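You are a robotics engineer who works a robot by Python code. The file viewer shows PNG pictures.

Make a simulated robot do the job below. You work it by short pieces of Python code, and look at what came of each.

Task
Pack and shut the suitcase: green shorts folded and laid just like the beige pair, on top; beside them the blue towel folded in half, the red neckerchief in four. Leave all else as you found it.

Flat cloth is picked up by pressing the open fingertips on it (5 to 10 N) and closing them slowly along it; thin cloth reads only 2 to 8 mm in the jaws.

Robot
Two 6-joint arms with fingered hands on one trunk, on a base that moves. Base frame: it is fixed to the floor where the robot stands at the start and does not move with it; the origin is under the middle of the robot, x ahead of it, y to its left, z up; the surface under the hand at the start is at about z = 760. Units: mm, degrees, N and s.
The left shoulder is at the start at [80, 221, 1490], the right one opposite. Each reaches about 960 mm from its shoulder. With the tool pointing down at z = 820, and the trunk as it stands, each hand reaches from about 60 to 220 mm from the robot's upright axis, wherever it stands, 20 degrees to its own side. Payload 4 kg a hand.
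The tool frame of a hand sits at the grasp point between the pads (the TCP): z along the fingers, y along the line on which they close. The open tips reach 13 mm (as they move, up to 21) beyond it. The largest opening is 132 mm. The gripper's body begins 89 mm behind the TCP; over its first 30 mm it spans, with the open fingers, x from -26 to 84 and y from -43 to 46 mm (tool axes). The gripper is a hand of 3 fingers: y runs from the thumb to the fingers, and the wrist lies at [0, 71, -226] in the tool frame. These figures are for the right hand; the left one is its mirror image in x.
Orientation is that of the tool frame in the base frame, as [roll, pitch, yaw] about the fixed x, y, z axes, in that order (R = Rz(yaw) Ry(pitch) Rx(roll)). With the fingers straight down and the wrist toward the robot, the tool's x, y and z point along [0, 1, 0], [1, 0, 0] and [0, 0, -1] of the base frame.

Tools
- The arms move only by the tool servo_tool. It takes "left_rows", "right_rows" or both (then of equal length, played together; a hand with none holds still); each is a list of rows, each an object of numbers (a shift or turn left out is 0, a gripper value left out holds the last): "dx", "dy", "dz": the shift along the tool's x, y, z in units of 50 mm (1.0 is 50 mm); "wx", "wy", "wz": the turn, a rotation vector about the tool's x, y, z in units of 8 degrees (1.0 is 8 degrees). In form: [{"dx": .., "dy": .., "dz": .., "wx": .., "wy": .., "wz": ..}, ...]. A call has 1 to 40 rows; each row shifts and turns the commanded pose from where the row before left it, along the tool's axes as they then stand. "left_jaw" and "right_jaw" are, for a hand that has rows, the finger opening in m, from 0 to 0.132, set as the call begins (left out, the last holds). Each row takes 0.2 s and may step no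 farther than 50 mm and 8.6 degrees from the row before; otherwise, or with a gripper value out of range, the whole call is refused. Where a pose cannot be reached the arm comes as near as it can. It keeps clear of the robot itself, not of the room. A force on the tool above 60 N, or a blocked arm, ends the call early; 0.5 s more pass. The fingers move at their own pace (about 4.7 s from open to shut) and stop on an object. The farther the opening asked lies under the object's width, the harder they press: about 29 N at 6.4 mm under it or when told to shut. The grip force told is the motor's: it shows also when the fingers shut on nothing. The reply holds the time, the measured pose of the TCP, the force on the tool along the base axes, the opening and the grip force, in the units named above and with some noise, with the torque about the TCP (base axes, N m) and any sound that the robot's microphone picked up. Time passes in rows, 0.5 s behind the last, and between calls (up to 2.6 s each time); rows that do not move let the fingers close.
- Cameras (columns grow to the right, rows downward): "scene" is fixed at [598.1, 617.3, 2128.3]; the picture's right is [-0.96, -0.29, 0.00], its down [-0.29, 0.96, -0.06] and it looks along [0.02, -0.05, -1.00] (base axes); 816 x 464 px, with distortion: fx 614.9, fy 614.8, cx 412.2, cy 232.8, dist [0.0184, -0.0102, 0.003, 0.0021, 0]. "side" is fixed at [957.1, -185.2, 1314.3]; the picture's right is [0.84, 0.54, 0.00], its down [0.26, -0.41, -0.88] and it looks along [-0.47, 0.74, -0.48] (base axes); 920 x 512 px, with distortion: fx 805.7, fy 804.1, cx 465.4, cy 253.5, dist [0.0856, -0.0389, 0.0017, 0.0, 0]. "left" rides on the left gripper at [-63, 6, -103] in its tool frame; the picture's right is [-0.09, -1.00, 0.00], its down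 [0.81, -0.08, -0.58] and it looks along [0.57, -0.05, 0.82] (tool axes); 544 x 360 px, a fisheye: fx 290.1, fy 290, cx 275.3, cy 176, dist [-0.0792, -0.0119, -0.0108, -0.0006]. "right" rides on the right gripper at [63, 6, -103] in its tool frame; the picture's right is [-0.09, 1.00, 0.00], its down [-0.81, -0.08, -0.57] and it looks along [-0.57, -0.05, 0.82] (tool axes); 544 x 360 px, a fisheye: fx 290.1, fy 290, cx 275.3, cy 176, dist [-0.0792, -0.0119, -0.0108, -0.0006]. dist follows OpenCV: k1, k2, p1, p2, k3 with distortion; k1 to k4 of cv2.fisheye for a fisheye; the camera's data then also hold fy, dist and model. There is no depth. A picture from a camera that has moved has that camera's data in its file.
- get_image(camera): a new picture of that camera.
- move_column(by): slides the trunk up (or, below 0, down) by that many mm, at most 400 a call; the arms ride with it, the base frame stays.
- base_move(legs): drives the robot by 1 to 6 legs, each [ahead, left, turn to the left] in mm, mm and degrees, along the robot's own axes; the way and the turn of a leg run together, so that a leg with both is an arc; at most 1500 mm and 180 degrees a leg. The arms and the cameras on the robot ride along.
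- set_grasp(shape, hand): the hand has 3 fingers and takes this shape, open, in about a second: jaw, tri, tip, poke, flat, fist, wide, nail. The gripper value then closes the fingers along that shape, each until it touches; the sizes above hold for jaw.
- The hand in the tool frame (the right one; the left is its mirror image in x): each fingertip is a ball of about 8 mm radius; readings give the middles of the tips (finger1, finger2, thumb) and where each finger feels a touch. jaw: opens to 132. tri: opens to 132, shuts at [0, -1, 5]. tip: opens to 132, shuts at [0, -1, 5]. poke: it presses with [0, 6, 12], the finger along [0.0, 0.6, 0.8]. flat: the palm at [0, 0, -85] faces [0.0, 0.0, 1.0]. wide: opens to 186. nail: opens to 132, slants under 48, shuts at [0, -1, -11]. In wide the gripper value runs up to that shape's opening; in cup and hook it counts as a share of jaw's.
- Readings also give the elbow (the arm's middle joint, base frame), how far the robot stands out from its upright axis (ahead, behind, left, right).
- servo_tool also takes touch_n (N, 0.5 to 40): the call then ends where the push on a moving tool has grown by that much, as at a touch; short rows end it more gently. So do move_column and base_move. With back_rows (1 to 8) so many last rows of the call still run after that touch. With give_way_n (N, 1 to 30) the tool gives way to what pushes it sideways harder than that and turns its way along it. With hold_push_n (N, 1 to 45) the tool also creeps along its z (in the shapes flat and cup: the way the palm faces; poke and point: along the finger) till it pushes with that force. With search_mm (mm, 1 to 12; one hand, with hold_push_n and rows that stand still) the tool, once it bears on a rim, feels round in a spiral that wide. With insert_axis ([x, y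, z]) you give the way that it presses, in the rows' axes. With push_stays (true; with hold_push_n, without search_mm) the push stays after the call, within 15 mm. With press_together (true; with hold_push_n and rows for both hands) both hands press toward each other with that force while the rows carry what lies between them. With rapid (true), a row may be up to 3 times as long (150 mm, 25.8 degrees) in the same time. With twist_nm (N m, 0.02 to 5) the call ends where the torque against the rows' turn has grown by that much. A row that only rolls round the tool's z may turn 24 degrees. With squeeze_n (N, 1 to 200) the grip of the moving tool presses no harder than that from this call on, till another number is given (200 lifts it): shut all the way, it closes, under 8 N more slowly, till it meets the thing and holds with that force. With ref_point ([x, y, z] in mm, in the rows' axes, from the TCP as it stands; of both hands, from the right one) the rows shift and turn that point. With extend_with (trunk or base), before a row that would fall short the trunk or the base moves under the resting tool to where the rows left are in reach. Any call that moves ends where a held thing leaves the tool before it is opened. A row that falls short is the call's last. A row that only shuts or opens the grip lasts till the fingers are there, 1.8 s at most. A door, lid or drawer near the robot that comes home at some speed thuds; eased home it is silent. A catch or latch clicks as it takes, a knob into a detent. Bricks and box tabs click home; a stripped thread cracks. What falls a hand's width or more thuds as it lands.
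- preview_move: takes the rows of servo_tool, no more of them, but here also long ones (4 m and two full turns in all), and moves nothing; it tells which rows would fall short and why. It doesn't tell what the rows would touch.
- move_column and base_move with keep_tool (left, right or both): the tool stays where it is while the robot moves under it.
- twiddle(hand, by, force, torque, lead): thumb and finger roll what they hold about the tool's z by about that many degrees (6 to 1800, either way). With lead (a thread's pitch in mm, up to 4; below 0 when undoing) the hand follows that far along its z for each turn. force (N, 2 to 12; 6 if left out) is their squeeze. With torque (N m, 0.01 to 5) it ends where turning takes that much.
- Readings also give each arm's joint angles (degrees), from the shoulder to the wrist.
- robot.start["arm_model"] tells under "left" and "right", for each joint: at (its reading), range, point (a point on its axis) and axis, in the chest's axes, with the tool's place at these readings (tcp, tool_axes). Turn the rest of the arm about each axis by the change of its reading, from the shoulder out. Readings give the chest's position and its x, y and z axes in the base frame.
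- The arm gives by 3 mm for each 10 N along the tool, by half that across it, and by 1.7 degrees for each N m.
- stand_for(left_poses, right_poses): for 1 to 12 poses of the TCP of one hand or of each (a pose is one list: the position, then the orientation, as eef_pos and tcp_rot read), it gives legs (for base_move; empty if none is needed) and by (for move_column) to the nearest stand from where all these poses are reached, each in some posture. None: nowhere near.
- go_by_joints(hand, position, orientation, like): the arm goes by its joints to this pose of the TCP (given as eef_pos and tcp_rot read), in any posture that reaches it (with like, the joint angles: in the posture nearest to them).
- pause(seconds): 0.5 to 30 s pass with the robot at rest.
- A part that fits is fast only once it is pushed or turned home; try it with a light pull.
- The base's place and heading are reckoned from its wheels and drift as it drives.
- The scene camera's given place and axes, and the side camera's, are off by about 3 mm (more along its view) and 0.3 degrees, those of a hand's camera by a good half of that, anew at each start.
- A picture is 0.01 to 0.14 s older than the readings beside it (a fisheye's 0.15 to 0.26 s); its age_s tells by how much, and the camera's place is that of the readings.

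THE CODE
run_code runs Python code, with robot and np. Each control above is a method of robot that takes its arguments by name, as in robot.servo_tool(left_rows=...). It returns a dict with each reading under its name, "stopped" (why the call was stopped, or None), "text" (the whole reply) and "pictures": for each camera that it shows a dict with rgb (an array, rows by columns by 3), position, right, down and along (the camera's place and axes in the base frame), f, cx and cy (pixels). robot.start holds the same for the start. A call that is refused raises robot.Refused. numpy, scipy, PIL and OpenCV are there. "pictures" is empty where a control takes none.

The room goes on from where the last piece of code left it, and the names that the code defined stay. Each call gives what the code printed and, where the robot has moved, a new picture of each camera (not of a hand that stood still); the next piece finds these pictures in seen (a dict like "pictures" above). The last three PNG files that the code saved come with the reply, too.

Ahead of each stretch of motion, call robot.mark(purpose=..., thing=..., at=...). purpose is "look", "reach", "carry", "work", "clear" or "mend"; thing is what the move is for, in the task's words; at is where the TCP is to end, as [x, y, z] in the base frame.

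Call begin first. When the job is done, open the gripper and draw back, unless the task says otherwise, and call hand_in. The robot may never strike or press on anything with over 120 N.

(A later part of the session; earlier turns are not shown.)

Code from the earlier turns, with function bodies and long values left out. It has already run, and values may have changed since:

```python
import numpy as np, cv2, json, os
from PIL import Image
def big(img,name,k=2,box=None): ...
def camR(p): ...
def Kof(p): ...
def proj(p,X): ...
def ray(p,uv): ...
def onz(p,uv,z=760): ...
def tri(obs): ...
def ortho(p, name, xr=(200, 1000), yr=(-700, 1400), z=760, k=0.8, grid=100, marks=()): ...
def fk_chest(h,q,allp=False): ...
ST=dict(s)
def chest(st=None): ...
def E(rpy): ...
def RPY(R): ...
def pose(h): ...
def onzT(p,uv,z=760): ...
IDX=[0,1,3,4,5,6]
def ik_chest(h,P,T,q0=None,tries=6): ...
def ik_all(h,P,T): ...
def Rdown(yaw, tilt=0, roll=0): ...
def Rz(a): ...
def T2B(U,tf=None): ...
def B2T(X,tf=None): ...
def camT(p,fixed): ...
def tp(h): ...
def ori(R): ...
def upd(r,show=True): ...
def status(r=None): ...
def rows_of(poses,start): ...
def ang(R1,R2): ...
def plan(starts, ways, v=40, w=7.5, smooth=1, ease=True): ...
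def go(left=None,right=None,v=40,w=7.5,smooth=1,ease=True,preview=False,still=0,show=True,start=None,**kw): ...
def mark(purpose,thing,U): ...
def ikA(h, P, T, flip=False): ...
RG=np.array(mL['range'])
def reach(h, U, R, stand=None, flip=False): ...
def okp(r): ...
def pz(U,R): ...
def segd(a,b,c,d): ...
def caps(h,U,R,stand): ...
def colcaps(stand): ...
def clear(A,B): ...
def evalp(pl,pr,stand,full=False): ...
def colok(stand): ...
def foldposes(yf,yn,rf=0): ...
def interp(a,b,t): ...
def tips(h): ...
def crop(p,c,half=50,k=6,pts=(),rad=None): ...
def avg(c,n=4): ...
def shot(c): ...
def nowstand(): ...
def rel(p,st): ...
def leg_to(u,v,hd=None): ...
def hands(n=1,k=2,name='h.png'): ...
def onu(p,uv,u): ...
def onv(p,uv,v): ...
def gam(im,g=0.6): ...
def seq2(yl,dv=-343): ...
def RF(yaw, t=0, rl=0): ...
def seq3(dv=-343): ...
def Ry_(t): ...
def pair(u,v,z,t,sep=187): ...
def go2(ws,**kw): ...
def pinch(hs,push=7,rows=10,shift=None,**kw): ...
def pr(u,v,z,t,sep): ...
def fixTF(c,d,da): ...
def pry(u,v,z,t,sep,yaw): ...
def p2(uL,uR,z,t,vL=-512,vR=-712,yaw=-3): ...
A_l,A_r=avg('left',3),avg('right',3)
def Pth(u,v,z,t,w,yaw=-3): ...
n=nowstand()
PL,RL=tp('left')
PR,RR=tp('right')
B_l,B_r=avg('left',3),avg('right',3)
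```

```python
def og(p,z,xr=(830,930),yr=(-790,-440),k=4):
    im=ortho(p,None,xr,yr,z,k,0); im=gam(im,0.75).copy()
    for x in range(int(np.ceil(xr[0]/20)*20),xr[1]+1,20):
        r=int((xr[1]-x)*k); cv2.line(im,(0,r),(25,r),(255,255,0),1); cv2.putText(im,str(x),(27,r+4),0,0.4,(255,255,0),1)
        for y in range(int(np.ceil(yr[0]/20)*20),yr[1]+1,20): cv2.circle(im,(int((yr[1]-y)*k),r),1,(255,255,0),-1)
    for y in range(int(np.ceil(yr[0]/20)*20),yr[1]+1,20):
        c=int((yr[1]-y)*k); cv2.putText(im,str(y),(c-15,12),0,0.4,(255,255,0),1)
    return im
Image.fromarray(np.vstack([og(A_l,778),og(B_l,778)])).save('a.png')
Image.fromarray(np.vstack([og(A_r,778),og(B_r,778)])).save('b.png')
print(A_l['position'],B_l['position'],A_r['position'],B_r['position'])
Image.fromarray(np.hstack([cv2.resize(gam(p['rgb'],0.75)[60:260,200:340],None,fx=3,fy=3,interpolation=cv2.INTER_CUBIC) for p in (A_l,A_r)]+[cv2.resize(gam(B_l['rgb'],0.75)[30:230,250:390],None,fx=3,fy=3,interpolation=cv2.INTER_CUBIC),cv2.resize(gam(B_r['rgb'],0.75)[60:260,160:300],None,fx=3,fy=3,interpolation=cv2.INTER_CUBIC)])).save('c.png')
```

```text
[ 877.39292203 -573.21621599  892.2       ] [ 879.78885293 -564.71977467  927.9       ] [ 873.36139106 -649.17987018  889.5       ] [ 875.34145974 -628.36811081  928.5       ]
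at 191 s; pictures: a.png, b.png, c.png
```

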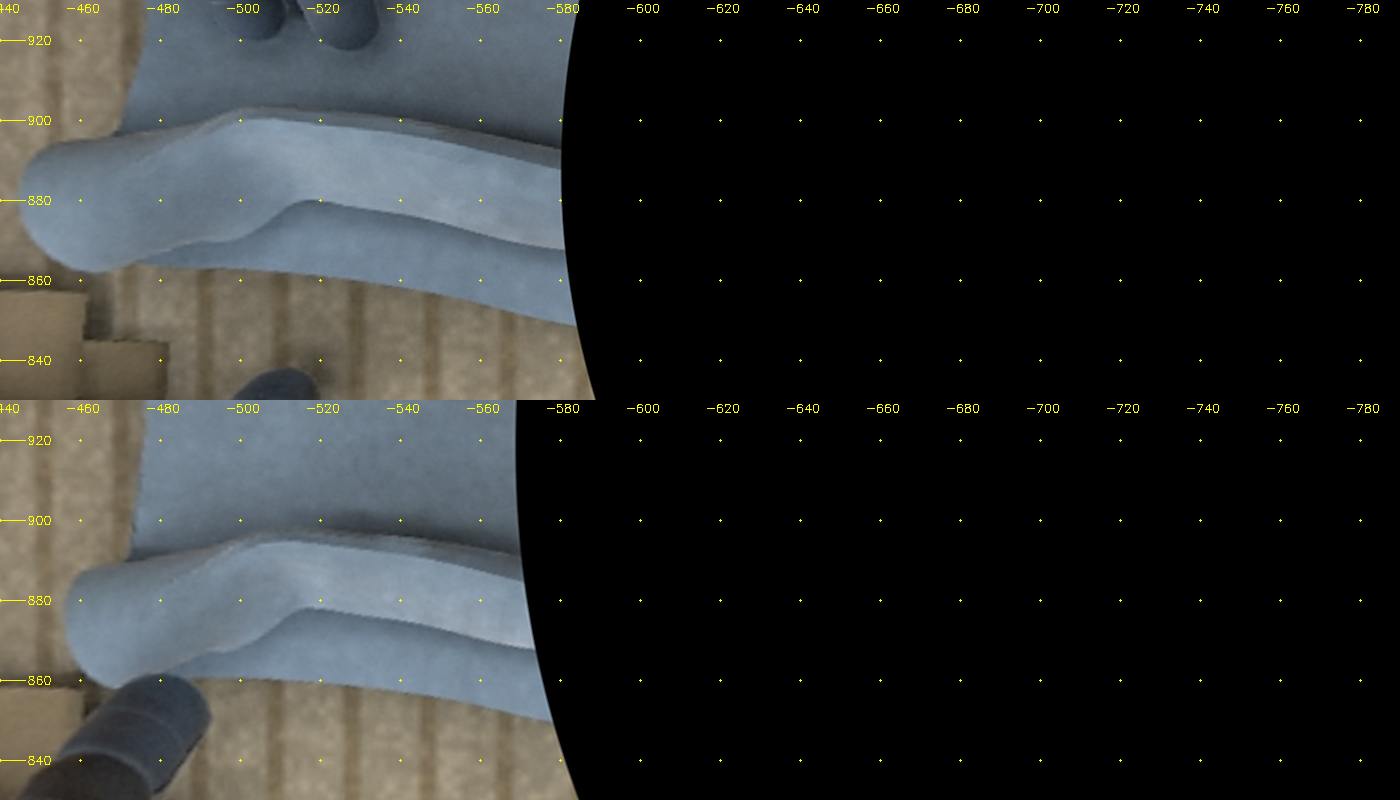

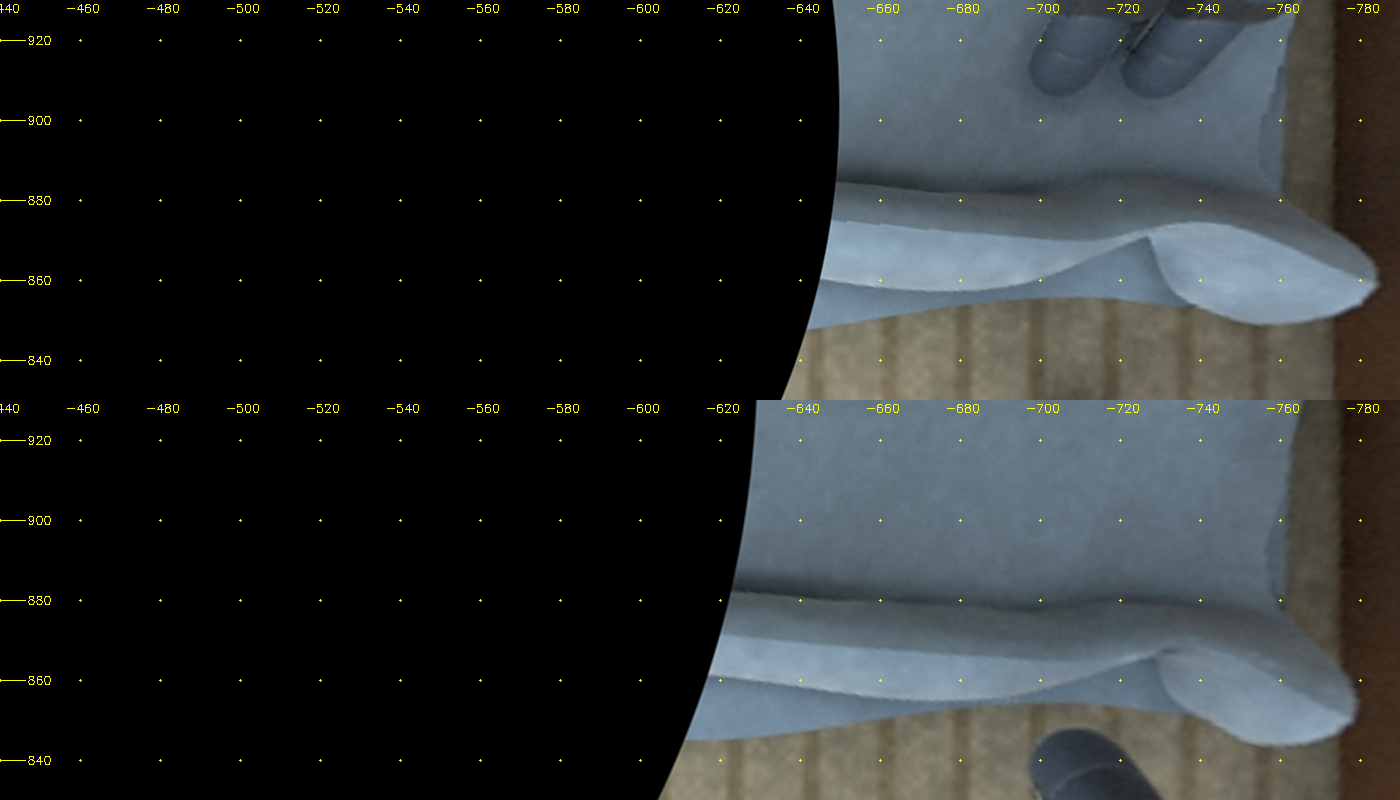

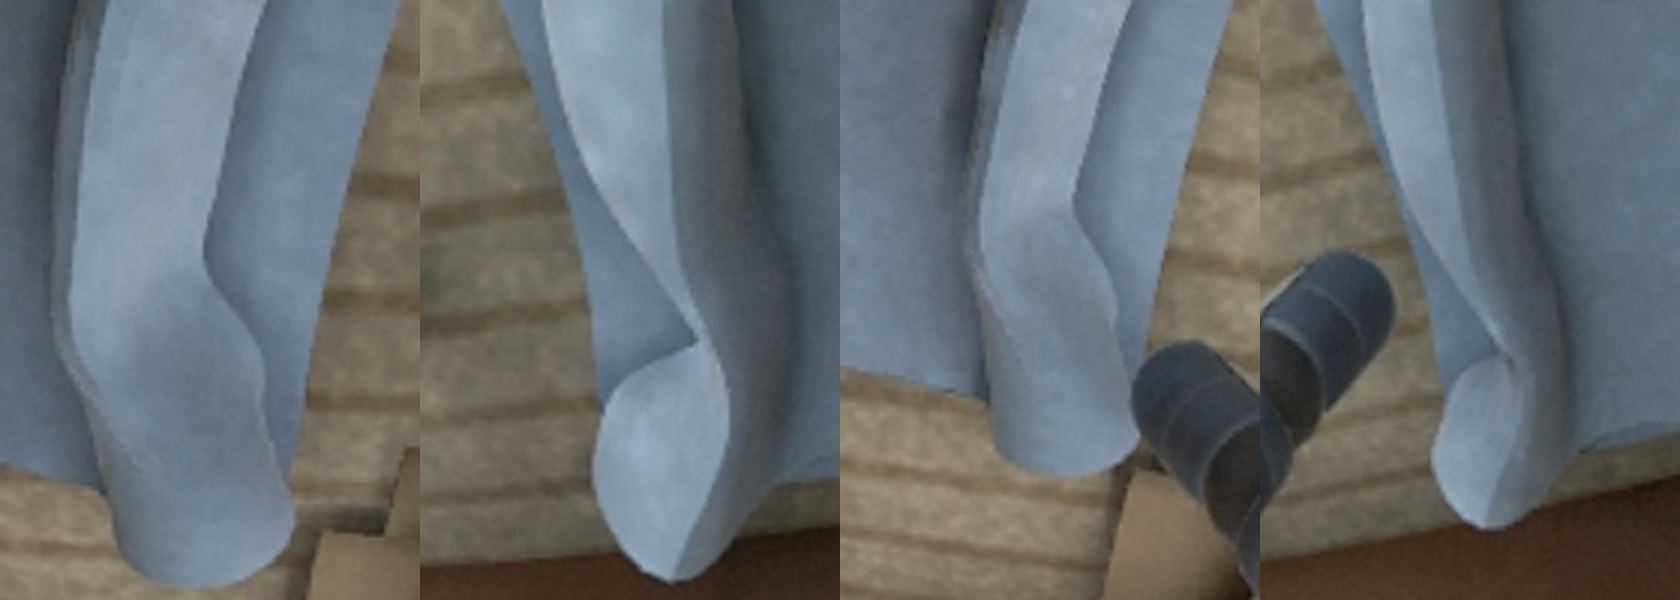

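```python
n=nowstand()
for cz in (1430,1420,1410):
    s=(n[0],n[1],n[2],cz); out=[]
    for (uL,uR,z,t) in ((885,869,799,3),(885,869,799,6),(875,862,840,22),(845,840,835,25),(845,840,835,32),(903,897,788,2),(895,890,788,2)):
        pl_,pr_=p2(uL,uR,z,t,-505,-705)
        out.append((reach('left',*pl_,s)[0],reach('right',*pr_,s)[0]))
    print(cz,out)
```

```text
1430 [(5.5, 0.3), (5.3, 0.6), (4.3, 1.2), (6.0, 3.3), (12.0, 10.1), (-99, -99), (-1.0, -3.8)]
1420 [(3.0, -2.0), (3.1, -1.6), (2.6, -0.5), (4.4, 1.7), (10.3, 8.5), (-1.5, -4.0), (7.1, 5.8)]
1410 [(0.7, -4.2), (1.0, -3.6), (1.0, -2.1), (2.7, 0.0), (8.7, 6.8), (6.7, 5.6), (5.6, 3.4)]
at 191 s; pictures: none, as the robot has not moved
```

```python
mark('mend','blue towel',(886,-505,800))
r=go2([p2(885,868,830,8,-505,-703)],v=12,left_jaw=0.046,right_jaw=0.046,show=False)
upd(robot.move_column(by=-30),False)
r=go2([p2(885,868,799,6,-505,-703)],v=12,show=True)
print(tips('left').round(),tips('right').round())
hands(2,2,'a.png')
```

```text
left [ 885.3 -505.1  799.2] yaw,z -3.0 [ 0.1  -0.01 -0.99] F [-1.7, 1.3, -0.4] w 46.2 gf 0.1 q [-18, 32, 0, 48, 14, -111, 25]
  right [ 868.  -703.3  798.6] yaw,z -3.0 [ 0.11 -0.   -0.99] F [0.2, 0.3, -0.1] w 45.8 gf 0.0 q [-7, 28, 0, 54, 1, -116, 2]
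   > left joints allow a turn about the tool's z of: [200.0, -140.0]
   > right joints allow a turn about the tool's z of: [170.0, -170.0]
  t 193.9 base [ 321.8 -464.8] -8.1 chest z 1430.4
[[ 915. -519.  797.]
 [ 917. -495.  797.]
 [ 854. -503.  792.]] [[ 900. -693.  797.]
 [ 900. -717.  797.]
 [ 836. -701.  792.]]
at 194 s; pictures: scene, right, left, side, a.png
```

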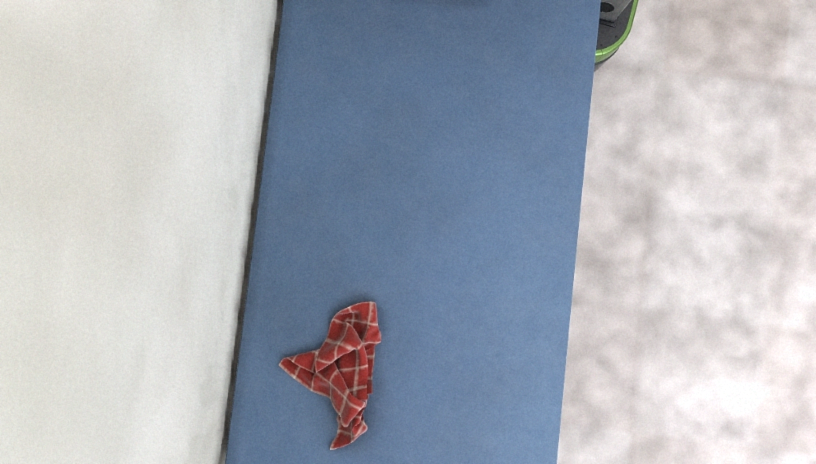

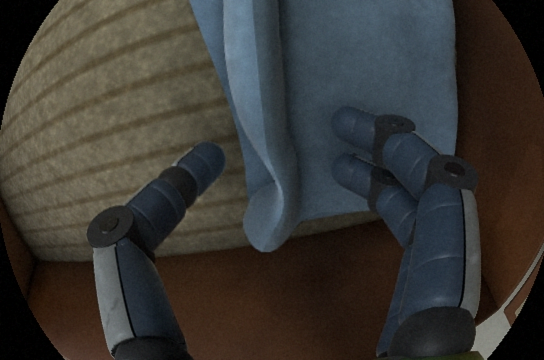

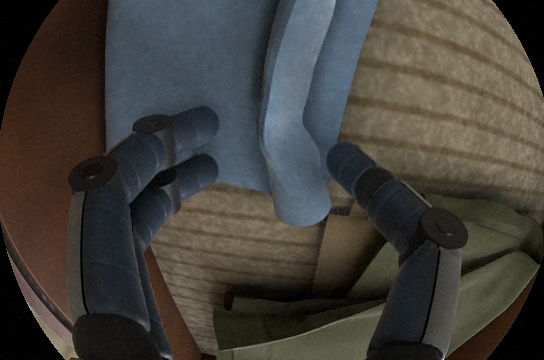

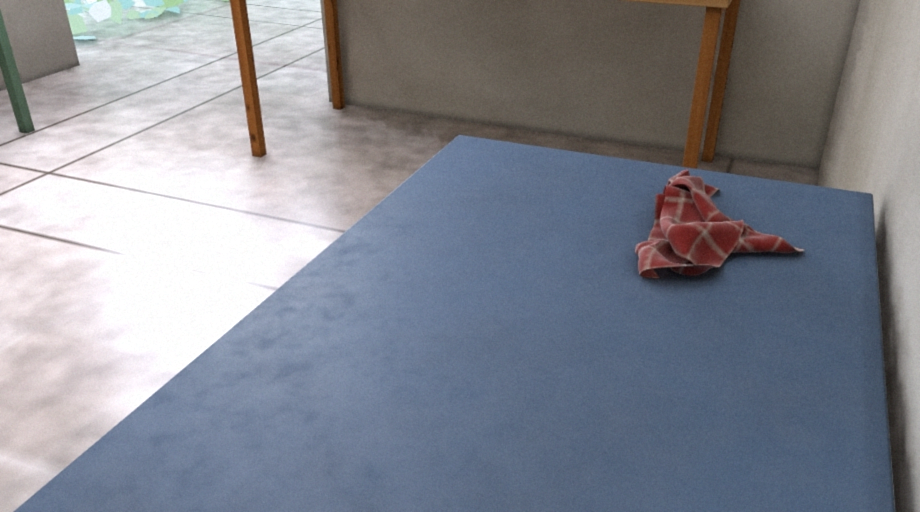

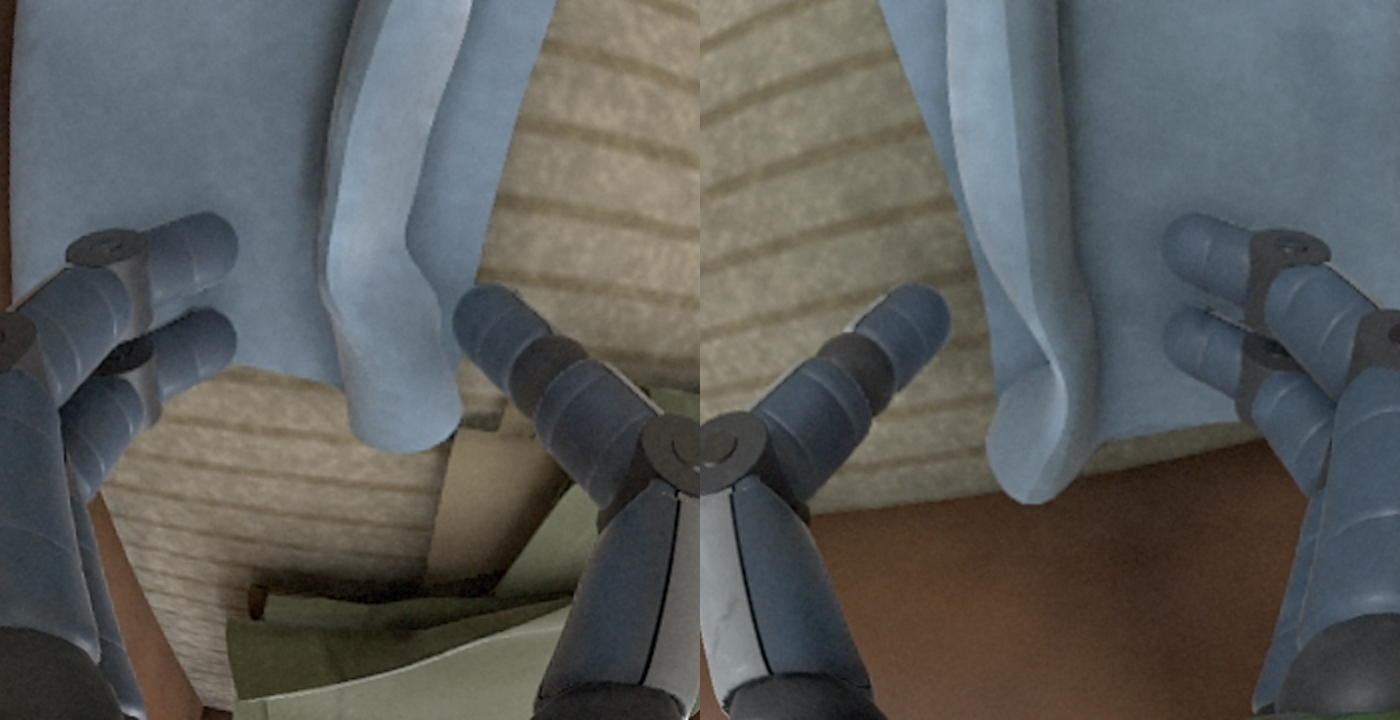

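```python
mark('mend','blue towel',(868,-505,850))
r=go2([p2(884,867,796.5,6,-505,-703)],v=12,left_jaw=0.0,right_jaw=0.0,still=9,squeeze_n=15)
hands(1,2,'a.png')
r=go2([p2(884,868,815,11,-505,-703),p2(874,862,848,30,-505,-703)],v=12,still=1)
hands(2,2,'b.png')
```

```text
left [ 884.3 -504.8  796. ] yaw,z -3.1 [ 0.1  -0.   -0.99] F [-1.6, 1.0, -0.3] w 0.0 gf 14.9 q [-18, 32, 0, 47, 14, -110, 25]
  right [ 867.1 -702.7  796.1] yaw,z -3.0 [ 0.1 -0.  -1. ] F [0.1, 0.9, 0.0] w 0.0 gf 15.1 q [-7, 29, 0, 52, 1, -115, 2]
   > left joints allow a turn about the tool's z of: [200.0, -140.0]
   > right joints allow a turn about the tool's z of: [170.0, -170.0]
  t 196.5 base [ 321.8 -464.8] -8.1 chest z 1430.4
  left [ 882.8 -505.   811.9] yaw,z -3.0 [ 0.18 -0.01 -0.98] F [-1.4, 0.5, -0.4] w 0.0 gf 14.9 q [-19, 27, 0, 59, 13, -112, 26]
  right [ 868.1 -703.3  800.1] yaw,z -2.9 [ 0.13 -0.   -0.99] F [0.0, 0.7, -0.5] w 0.0 gf 15.0 q [-7, 27, 0, 56, 1, -116, 2]
   > right hand out of reach, approached as far as the arm can: row 2 (row 2: joint 5 at its end (1 is at the shoulder); short by 12.0 mm and 3.0 degrees)
   > left joints allow a turn about the tool's z of: [200.0, -140.0]
   > right joints allow a turn about the tool's z of: [170.0, -170.0]
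  t 198.0 base [ 321.8 -464.8] -8.1 chest z 1430.4
at 198 s; pictures: scene, right, left, side, a.png, b.png
```

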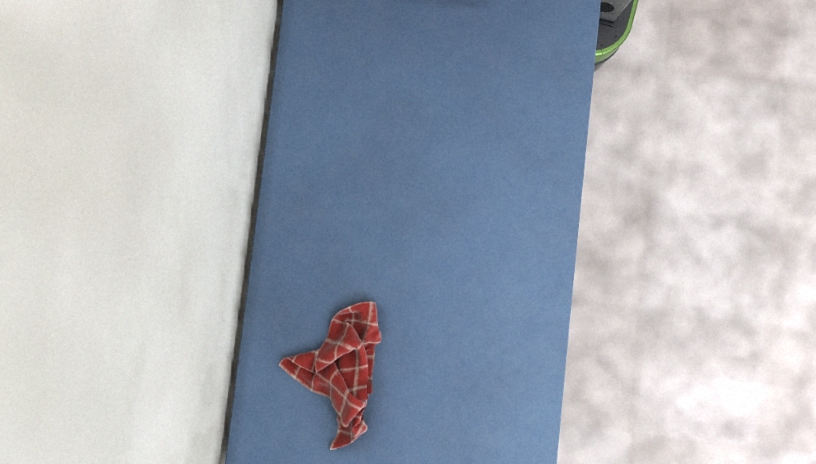

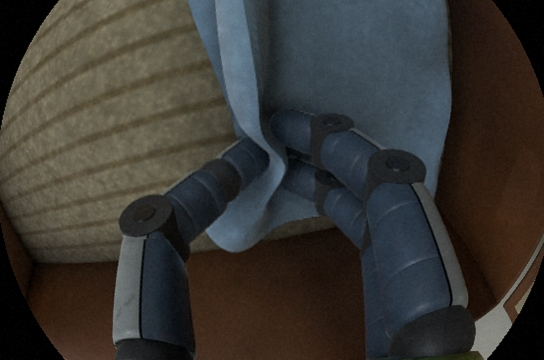

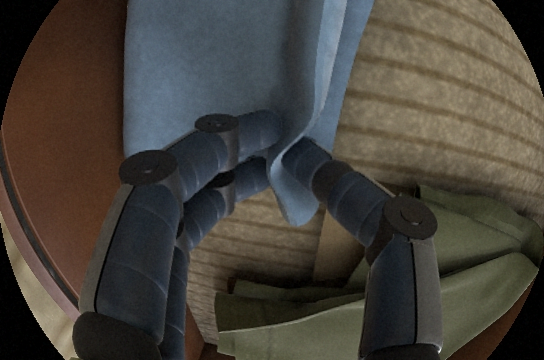

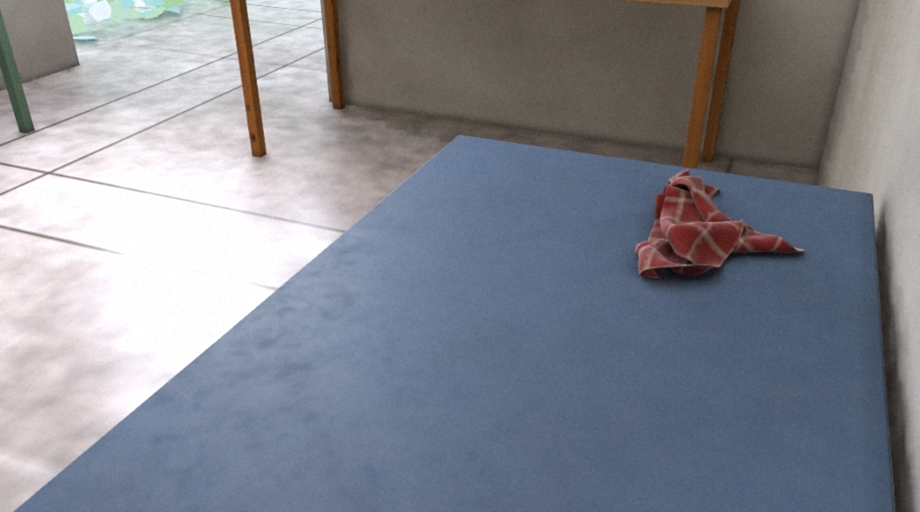

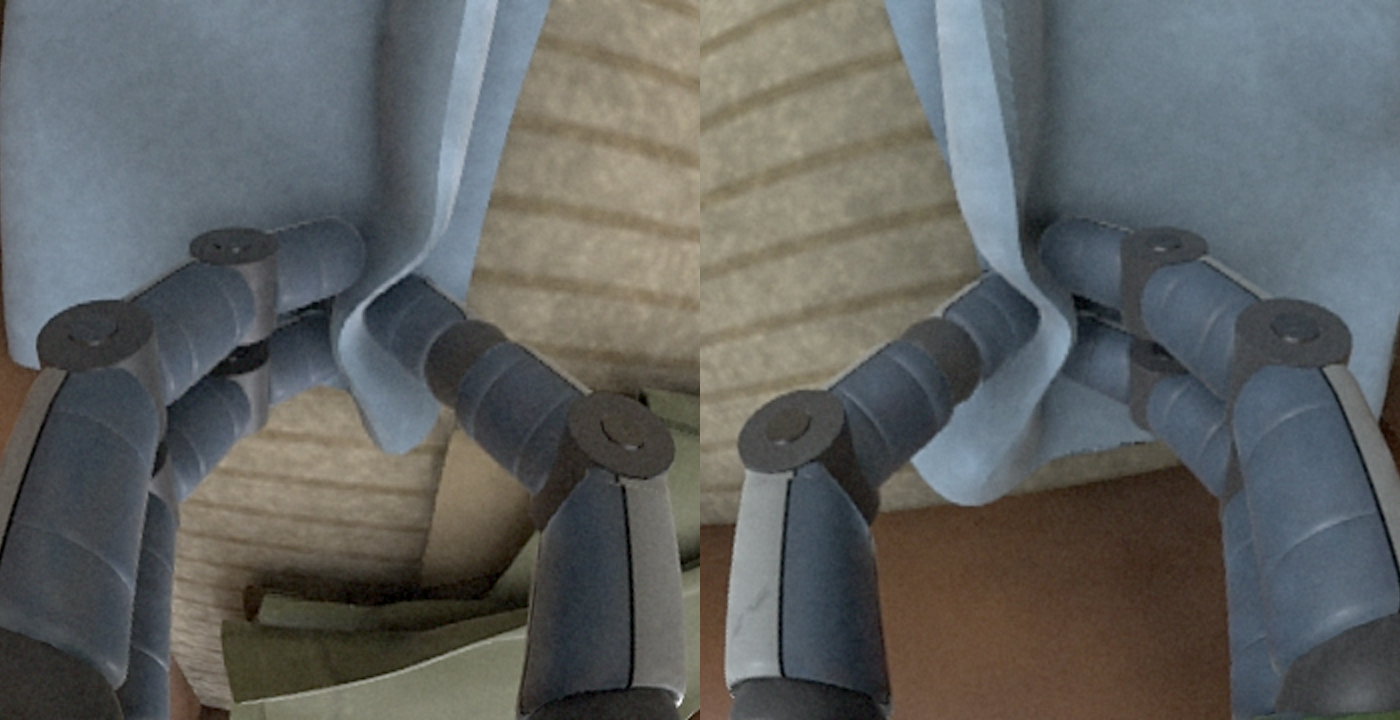

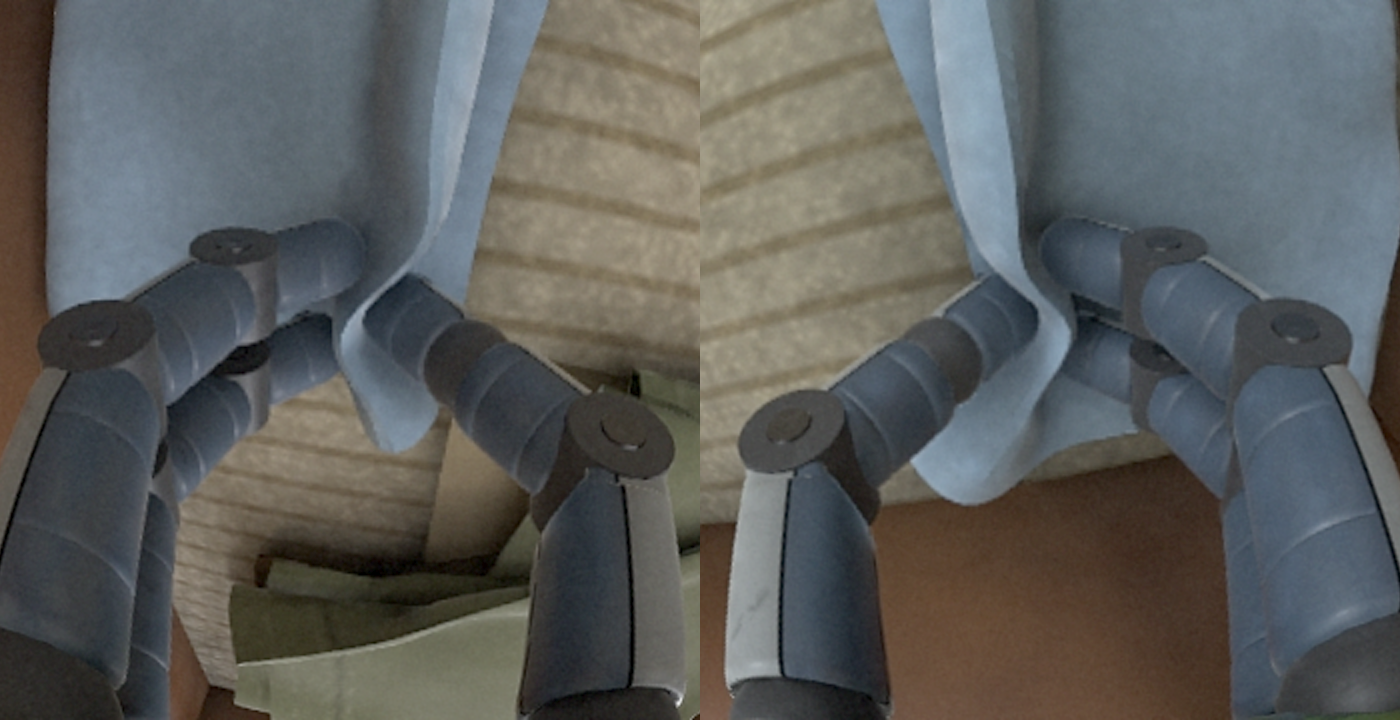

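```python
upd(robot.move_column(by=52))
C_l,C_r=avg('left',3),avg('right',3)
big(gam(C_l['rgb'],0.75),'a.png',2.5); big(gam(C_r['rgb'],0.75),'b.png',2.5)
```

```text
left [ 882.6 -504.9  864. ] yaw,z -3.0 [ 0.18 -0.01 -0.98] F [-1.5, 0.7, -1.0] w 0.0 gf 14.8 q [-19, 27, 0, 59, 13, -113, 26]
  right [ 868.2 -703.2  851.4] yaw,z -2.9 [ 0.13 -0.   -0.99] F [-0.1, 0.7, -0.5] w 0.0 gf 14.8 q [-7, 27, 0, 56, 1, -116, 2]
  t 199.4 base [ 321.8 -464.8] -8.1 chest z 1481.8
at 199 s; pictures: scene, right, left, side, a.png, b.png
```

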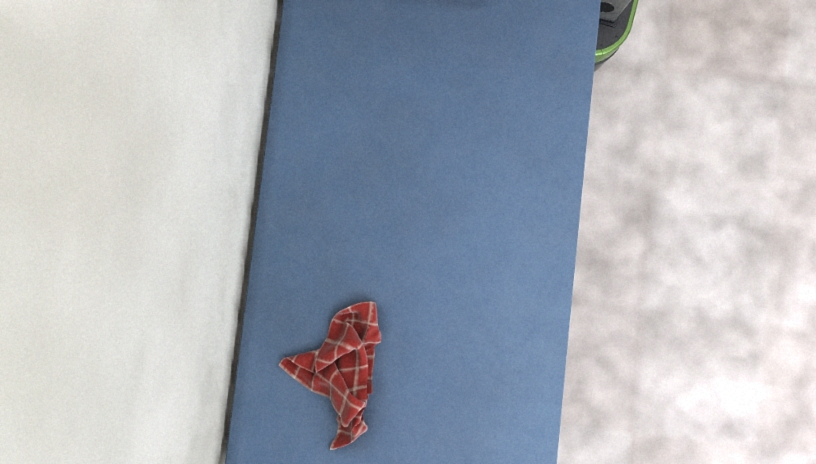

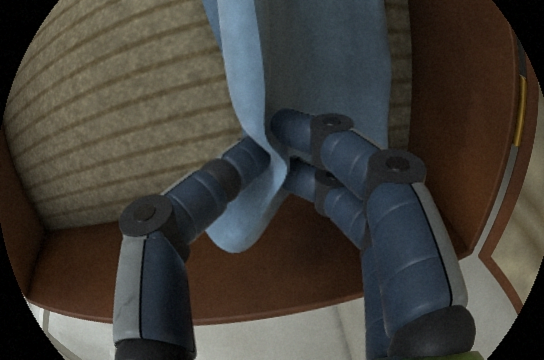

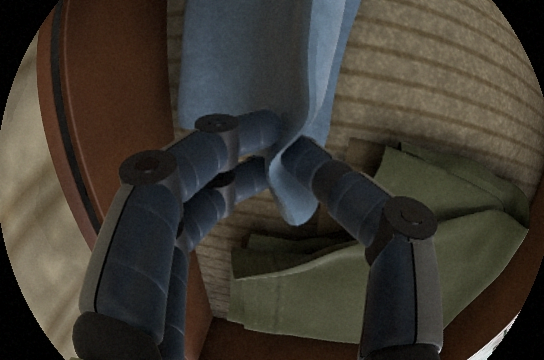

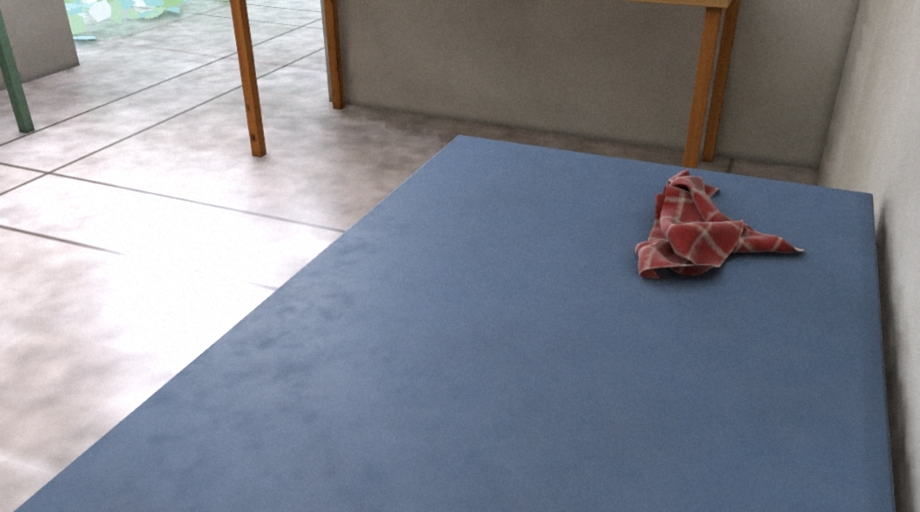

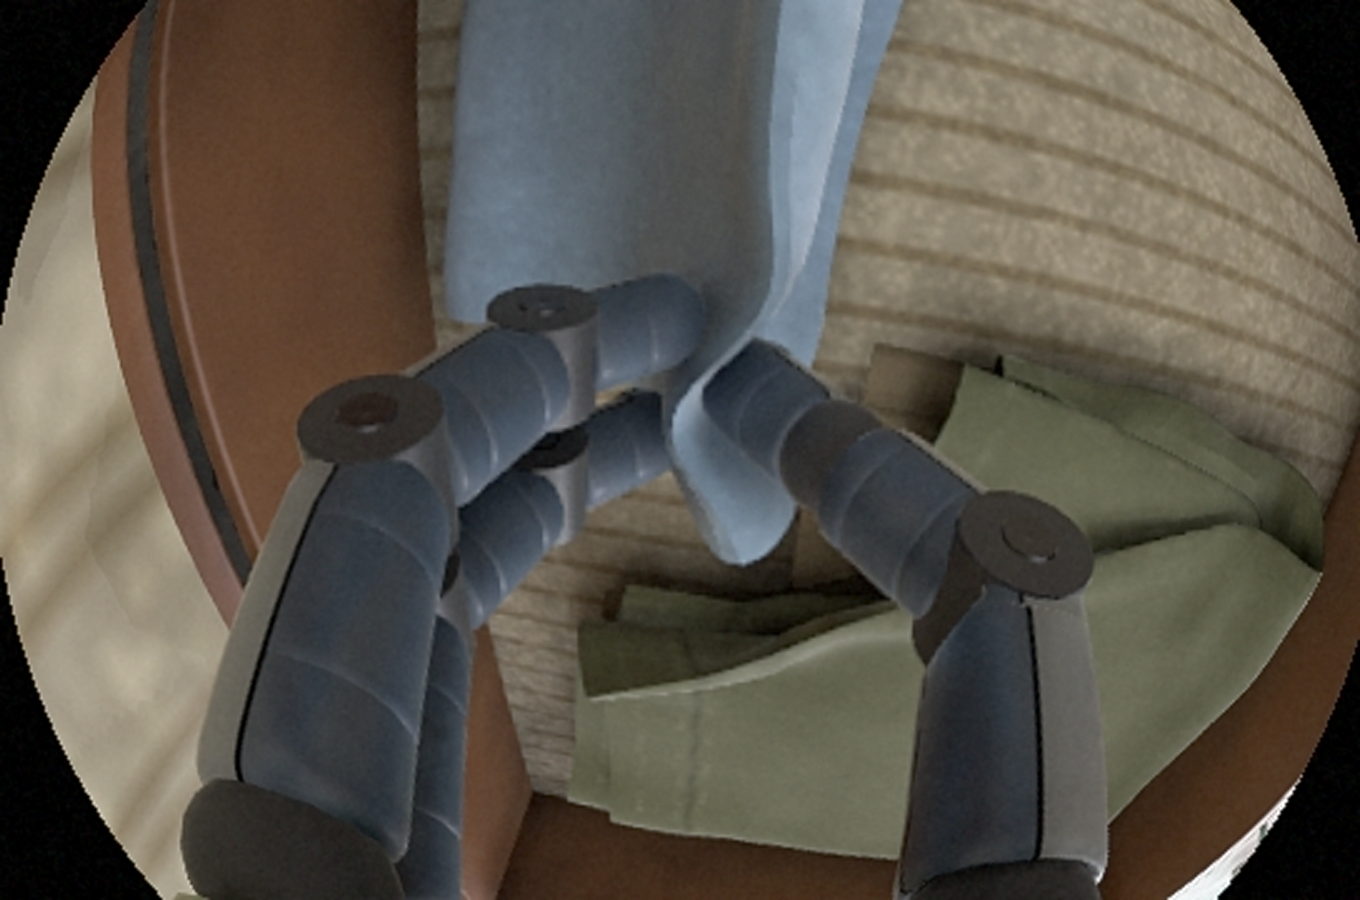

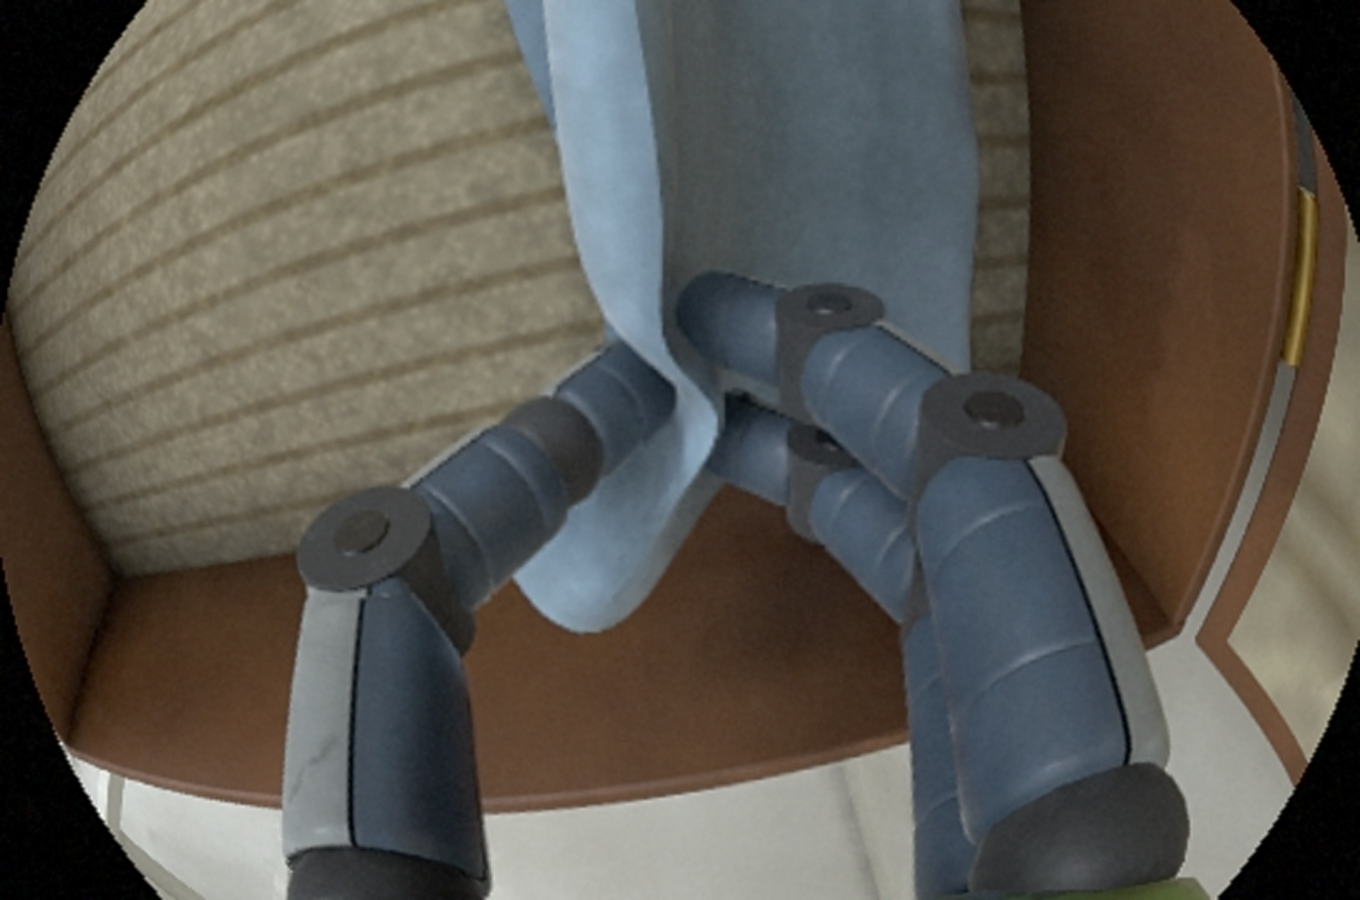

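```python
n=nowstand()
for cz in (1482,1470,1460):
    s=(n[0],n[1],n[2],cz); print(cz)
    for (u,z) in ((835,834),(865,820),(885,806),(898,789)):
        print('  ',u,z,[(t,float(reach('left',*p2(u,u-6,z,t,-505,-703)[0],s)[0]),float(reach('right',*p2(u,u-6,z,t,-505,-703)[1],s)[0])) for t in (4,8,12,16,20)])
print(onz(C_l,[(447/2.5,300/2.5),(455/2.5,100/2.5)],782),onz(C_r,[(975/2.5,330/2.5),(965/2.5,50/2.5)],782))
print(onz(C_l,[(825/2.5,320/2.5),(880/2.5,60/2.5)],775),onz(C_r,[(510/2.5,10/2.5),(550/2.5,110/2.5)],775))
print(onz(C_l,[(428/2.5,300/2.5),(417/2.5,100/2.5)],773),onz(C_r,[(1025/2.5,330/2.5),(1027/2.5,50/2.5)],773))
```

```text
1482
   835 834 [(4, 2.5, -1.8), (8, 3.9, -0.2), (12, 5.9, 1.9), (16, 8.2, 4.5), (20, 10.9, 7.6)]
   865 820 [(4, 9.7, 6.1), (8, 9.9, 6.4), (12, 11.0, 7.7), (16, 12.9, 9.6), (20, 15.1, 12.2)]
   885 806 [(4, -99.0, -99.0), (8, 9.2, 11.0), (12, 17.0, 13.9), (16, 17.9, 15.0), (20, 19.7, 16.9)]
   898 789 [(4, -99.0, -99.0), (8, -99.0, -99.0), (12, 0.9, 3.8), (16, 13.8, 16.0), (20, 21.4, 22.6)]
1470
   835 834 [(4, 0.1, -4.2), (8, 1.7, -2.5), (12, 3.7, -0.3), (16, 6.1, 2.4), (20, 8.8, 5.5)]
   865 820 [(4, 6.6, 3.0), (8, 7.2, 3.7), (12, 8.6, 5.2), (16, 10.5, 7.3), (20, 12.9, 9.9)]
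   885 806 [(4, 1.6, 3.0), (8, 13.7, 10.7), (12, 13.9, 10.9), (16, 15.2, 12.3), (20, 17.1, 14.4)]
   898 789 [(4, -99.0, -99.0), (8, -99.0, -99.0), (12, 10.0, 11.7), (16, 19.2, 18.3), (20, 22.3, 19.7)]
1460
   835 834 [(4, -1.8, -6.2), (8, -0.1, -4.3), (12, 1.9, -2.0), (16, 4.3, 0.7), (20, 7.1, 3.7)]
   865 820 [(4, 4.2, 0.6), (8, 5.1, 1.6), (12, 6.6, 3.2), (16, 8.6, 5.4), (20, 11.0, 8.1)]
   885 806 [(4, 8.9, 9.1), (8, 11.0, 8.0), (12, 11.6, 8.6), (16, 13.1, 10.2), (20, 15.1, 12.4)]
   898 789 [(4, -99.0, -99.0), (8, 2.0, 3.4), (12, 15.1, 15.3), (16, 18.5, 15.8), (20, 20.0, 17.4)]
[[ 974.2 -480.4  782. ]
 [ 967.  -544.9  782. ]] [[ 959.5 -739.5  782. ]
 [ 957.8 -654.3  782. ]]
[[ 859.  -483.3  775. ]
 [ 852.2 -561.1  775. ]] [[ 845.5 -631.1  775. ]
 [ 850.4 -660.1  775. ]]
[[ 987.  -475.6  773. ]
 [ 985.5 -544.7  773. ]] [[ 984.4 -747.7  773. ]
 [ 984.7 -653.8  773. ]]
at 199 s; pictures: none, as the robot has not moved
```

```python
mark('mend','blue towel',(897,-505,790))
r=go2([p2(845,839,852,14,-505,-703),p2(830,824,838,14,-505,-703),p2(845,839,826,12,-505,-703),p2(868,862,816,11,-505,-703),p2(886,880,804,12,-505,-703),p2(896,890,792,13,-505,-703)],v=9,still=1)
C_l,C_r=avg('left',3),avg('right',3)
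big(gam(C_l['rgb'],0.75),'a.png',2.5); big(gam(C_r['rgb'],0.75),'b.png',2.5)
```

```text
left [ 894.3 -506.1  794.9] yaw,z -2.8 [ 0.22 -0.01 -0.98] F [-5.7, -1.1, 7.5] w 0.0 gf 14.7 q [-19, 33, 0, 36, 11, -94, 22]
  right [ 888.9 -702.6  794.2] yaw,z -2.9 [ 0.23 -0.02 -0.97] F [-2.9, 0.4, 5.3] w 0.0 gf 15.2 q [-7, 32, 0, 38, 1, -97, 2]
   > left joints allow a turn about the tool's z of: [200.0, -140.0]
   > right joints allow a turn about the tool's z of: [170.0, -170.0]
  t 203.4 base [ 321.6 -464.9] -8.1 chest z 1482.0
at 203 s; pictures: scene, right, left, side, a.png, b.png
```

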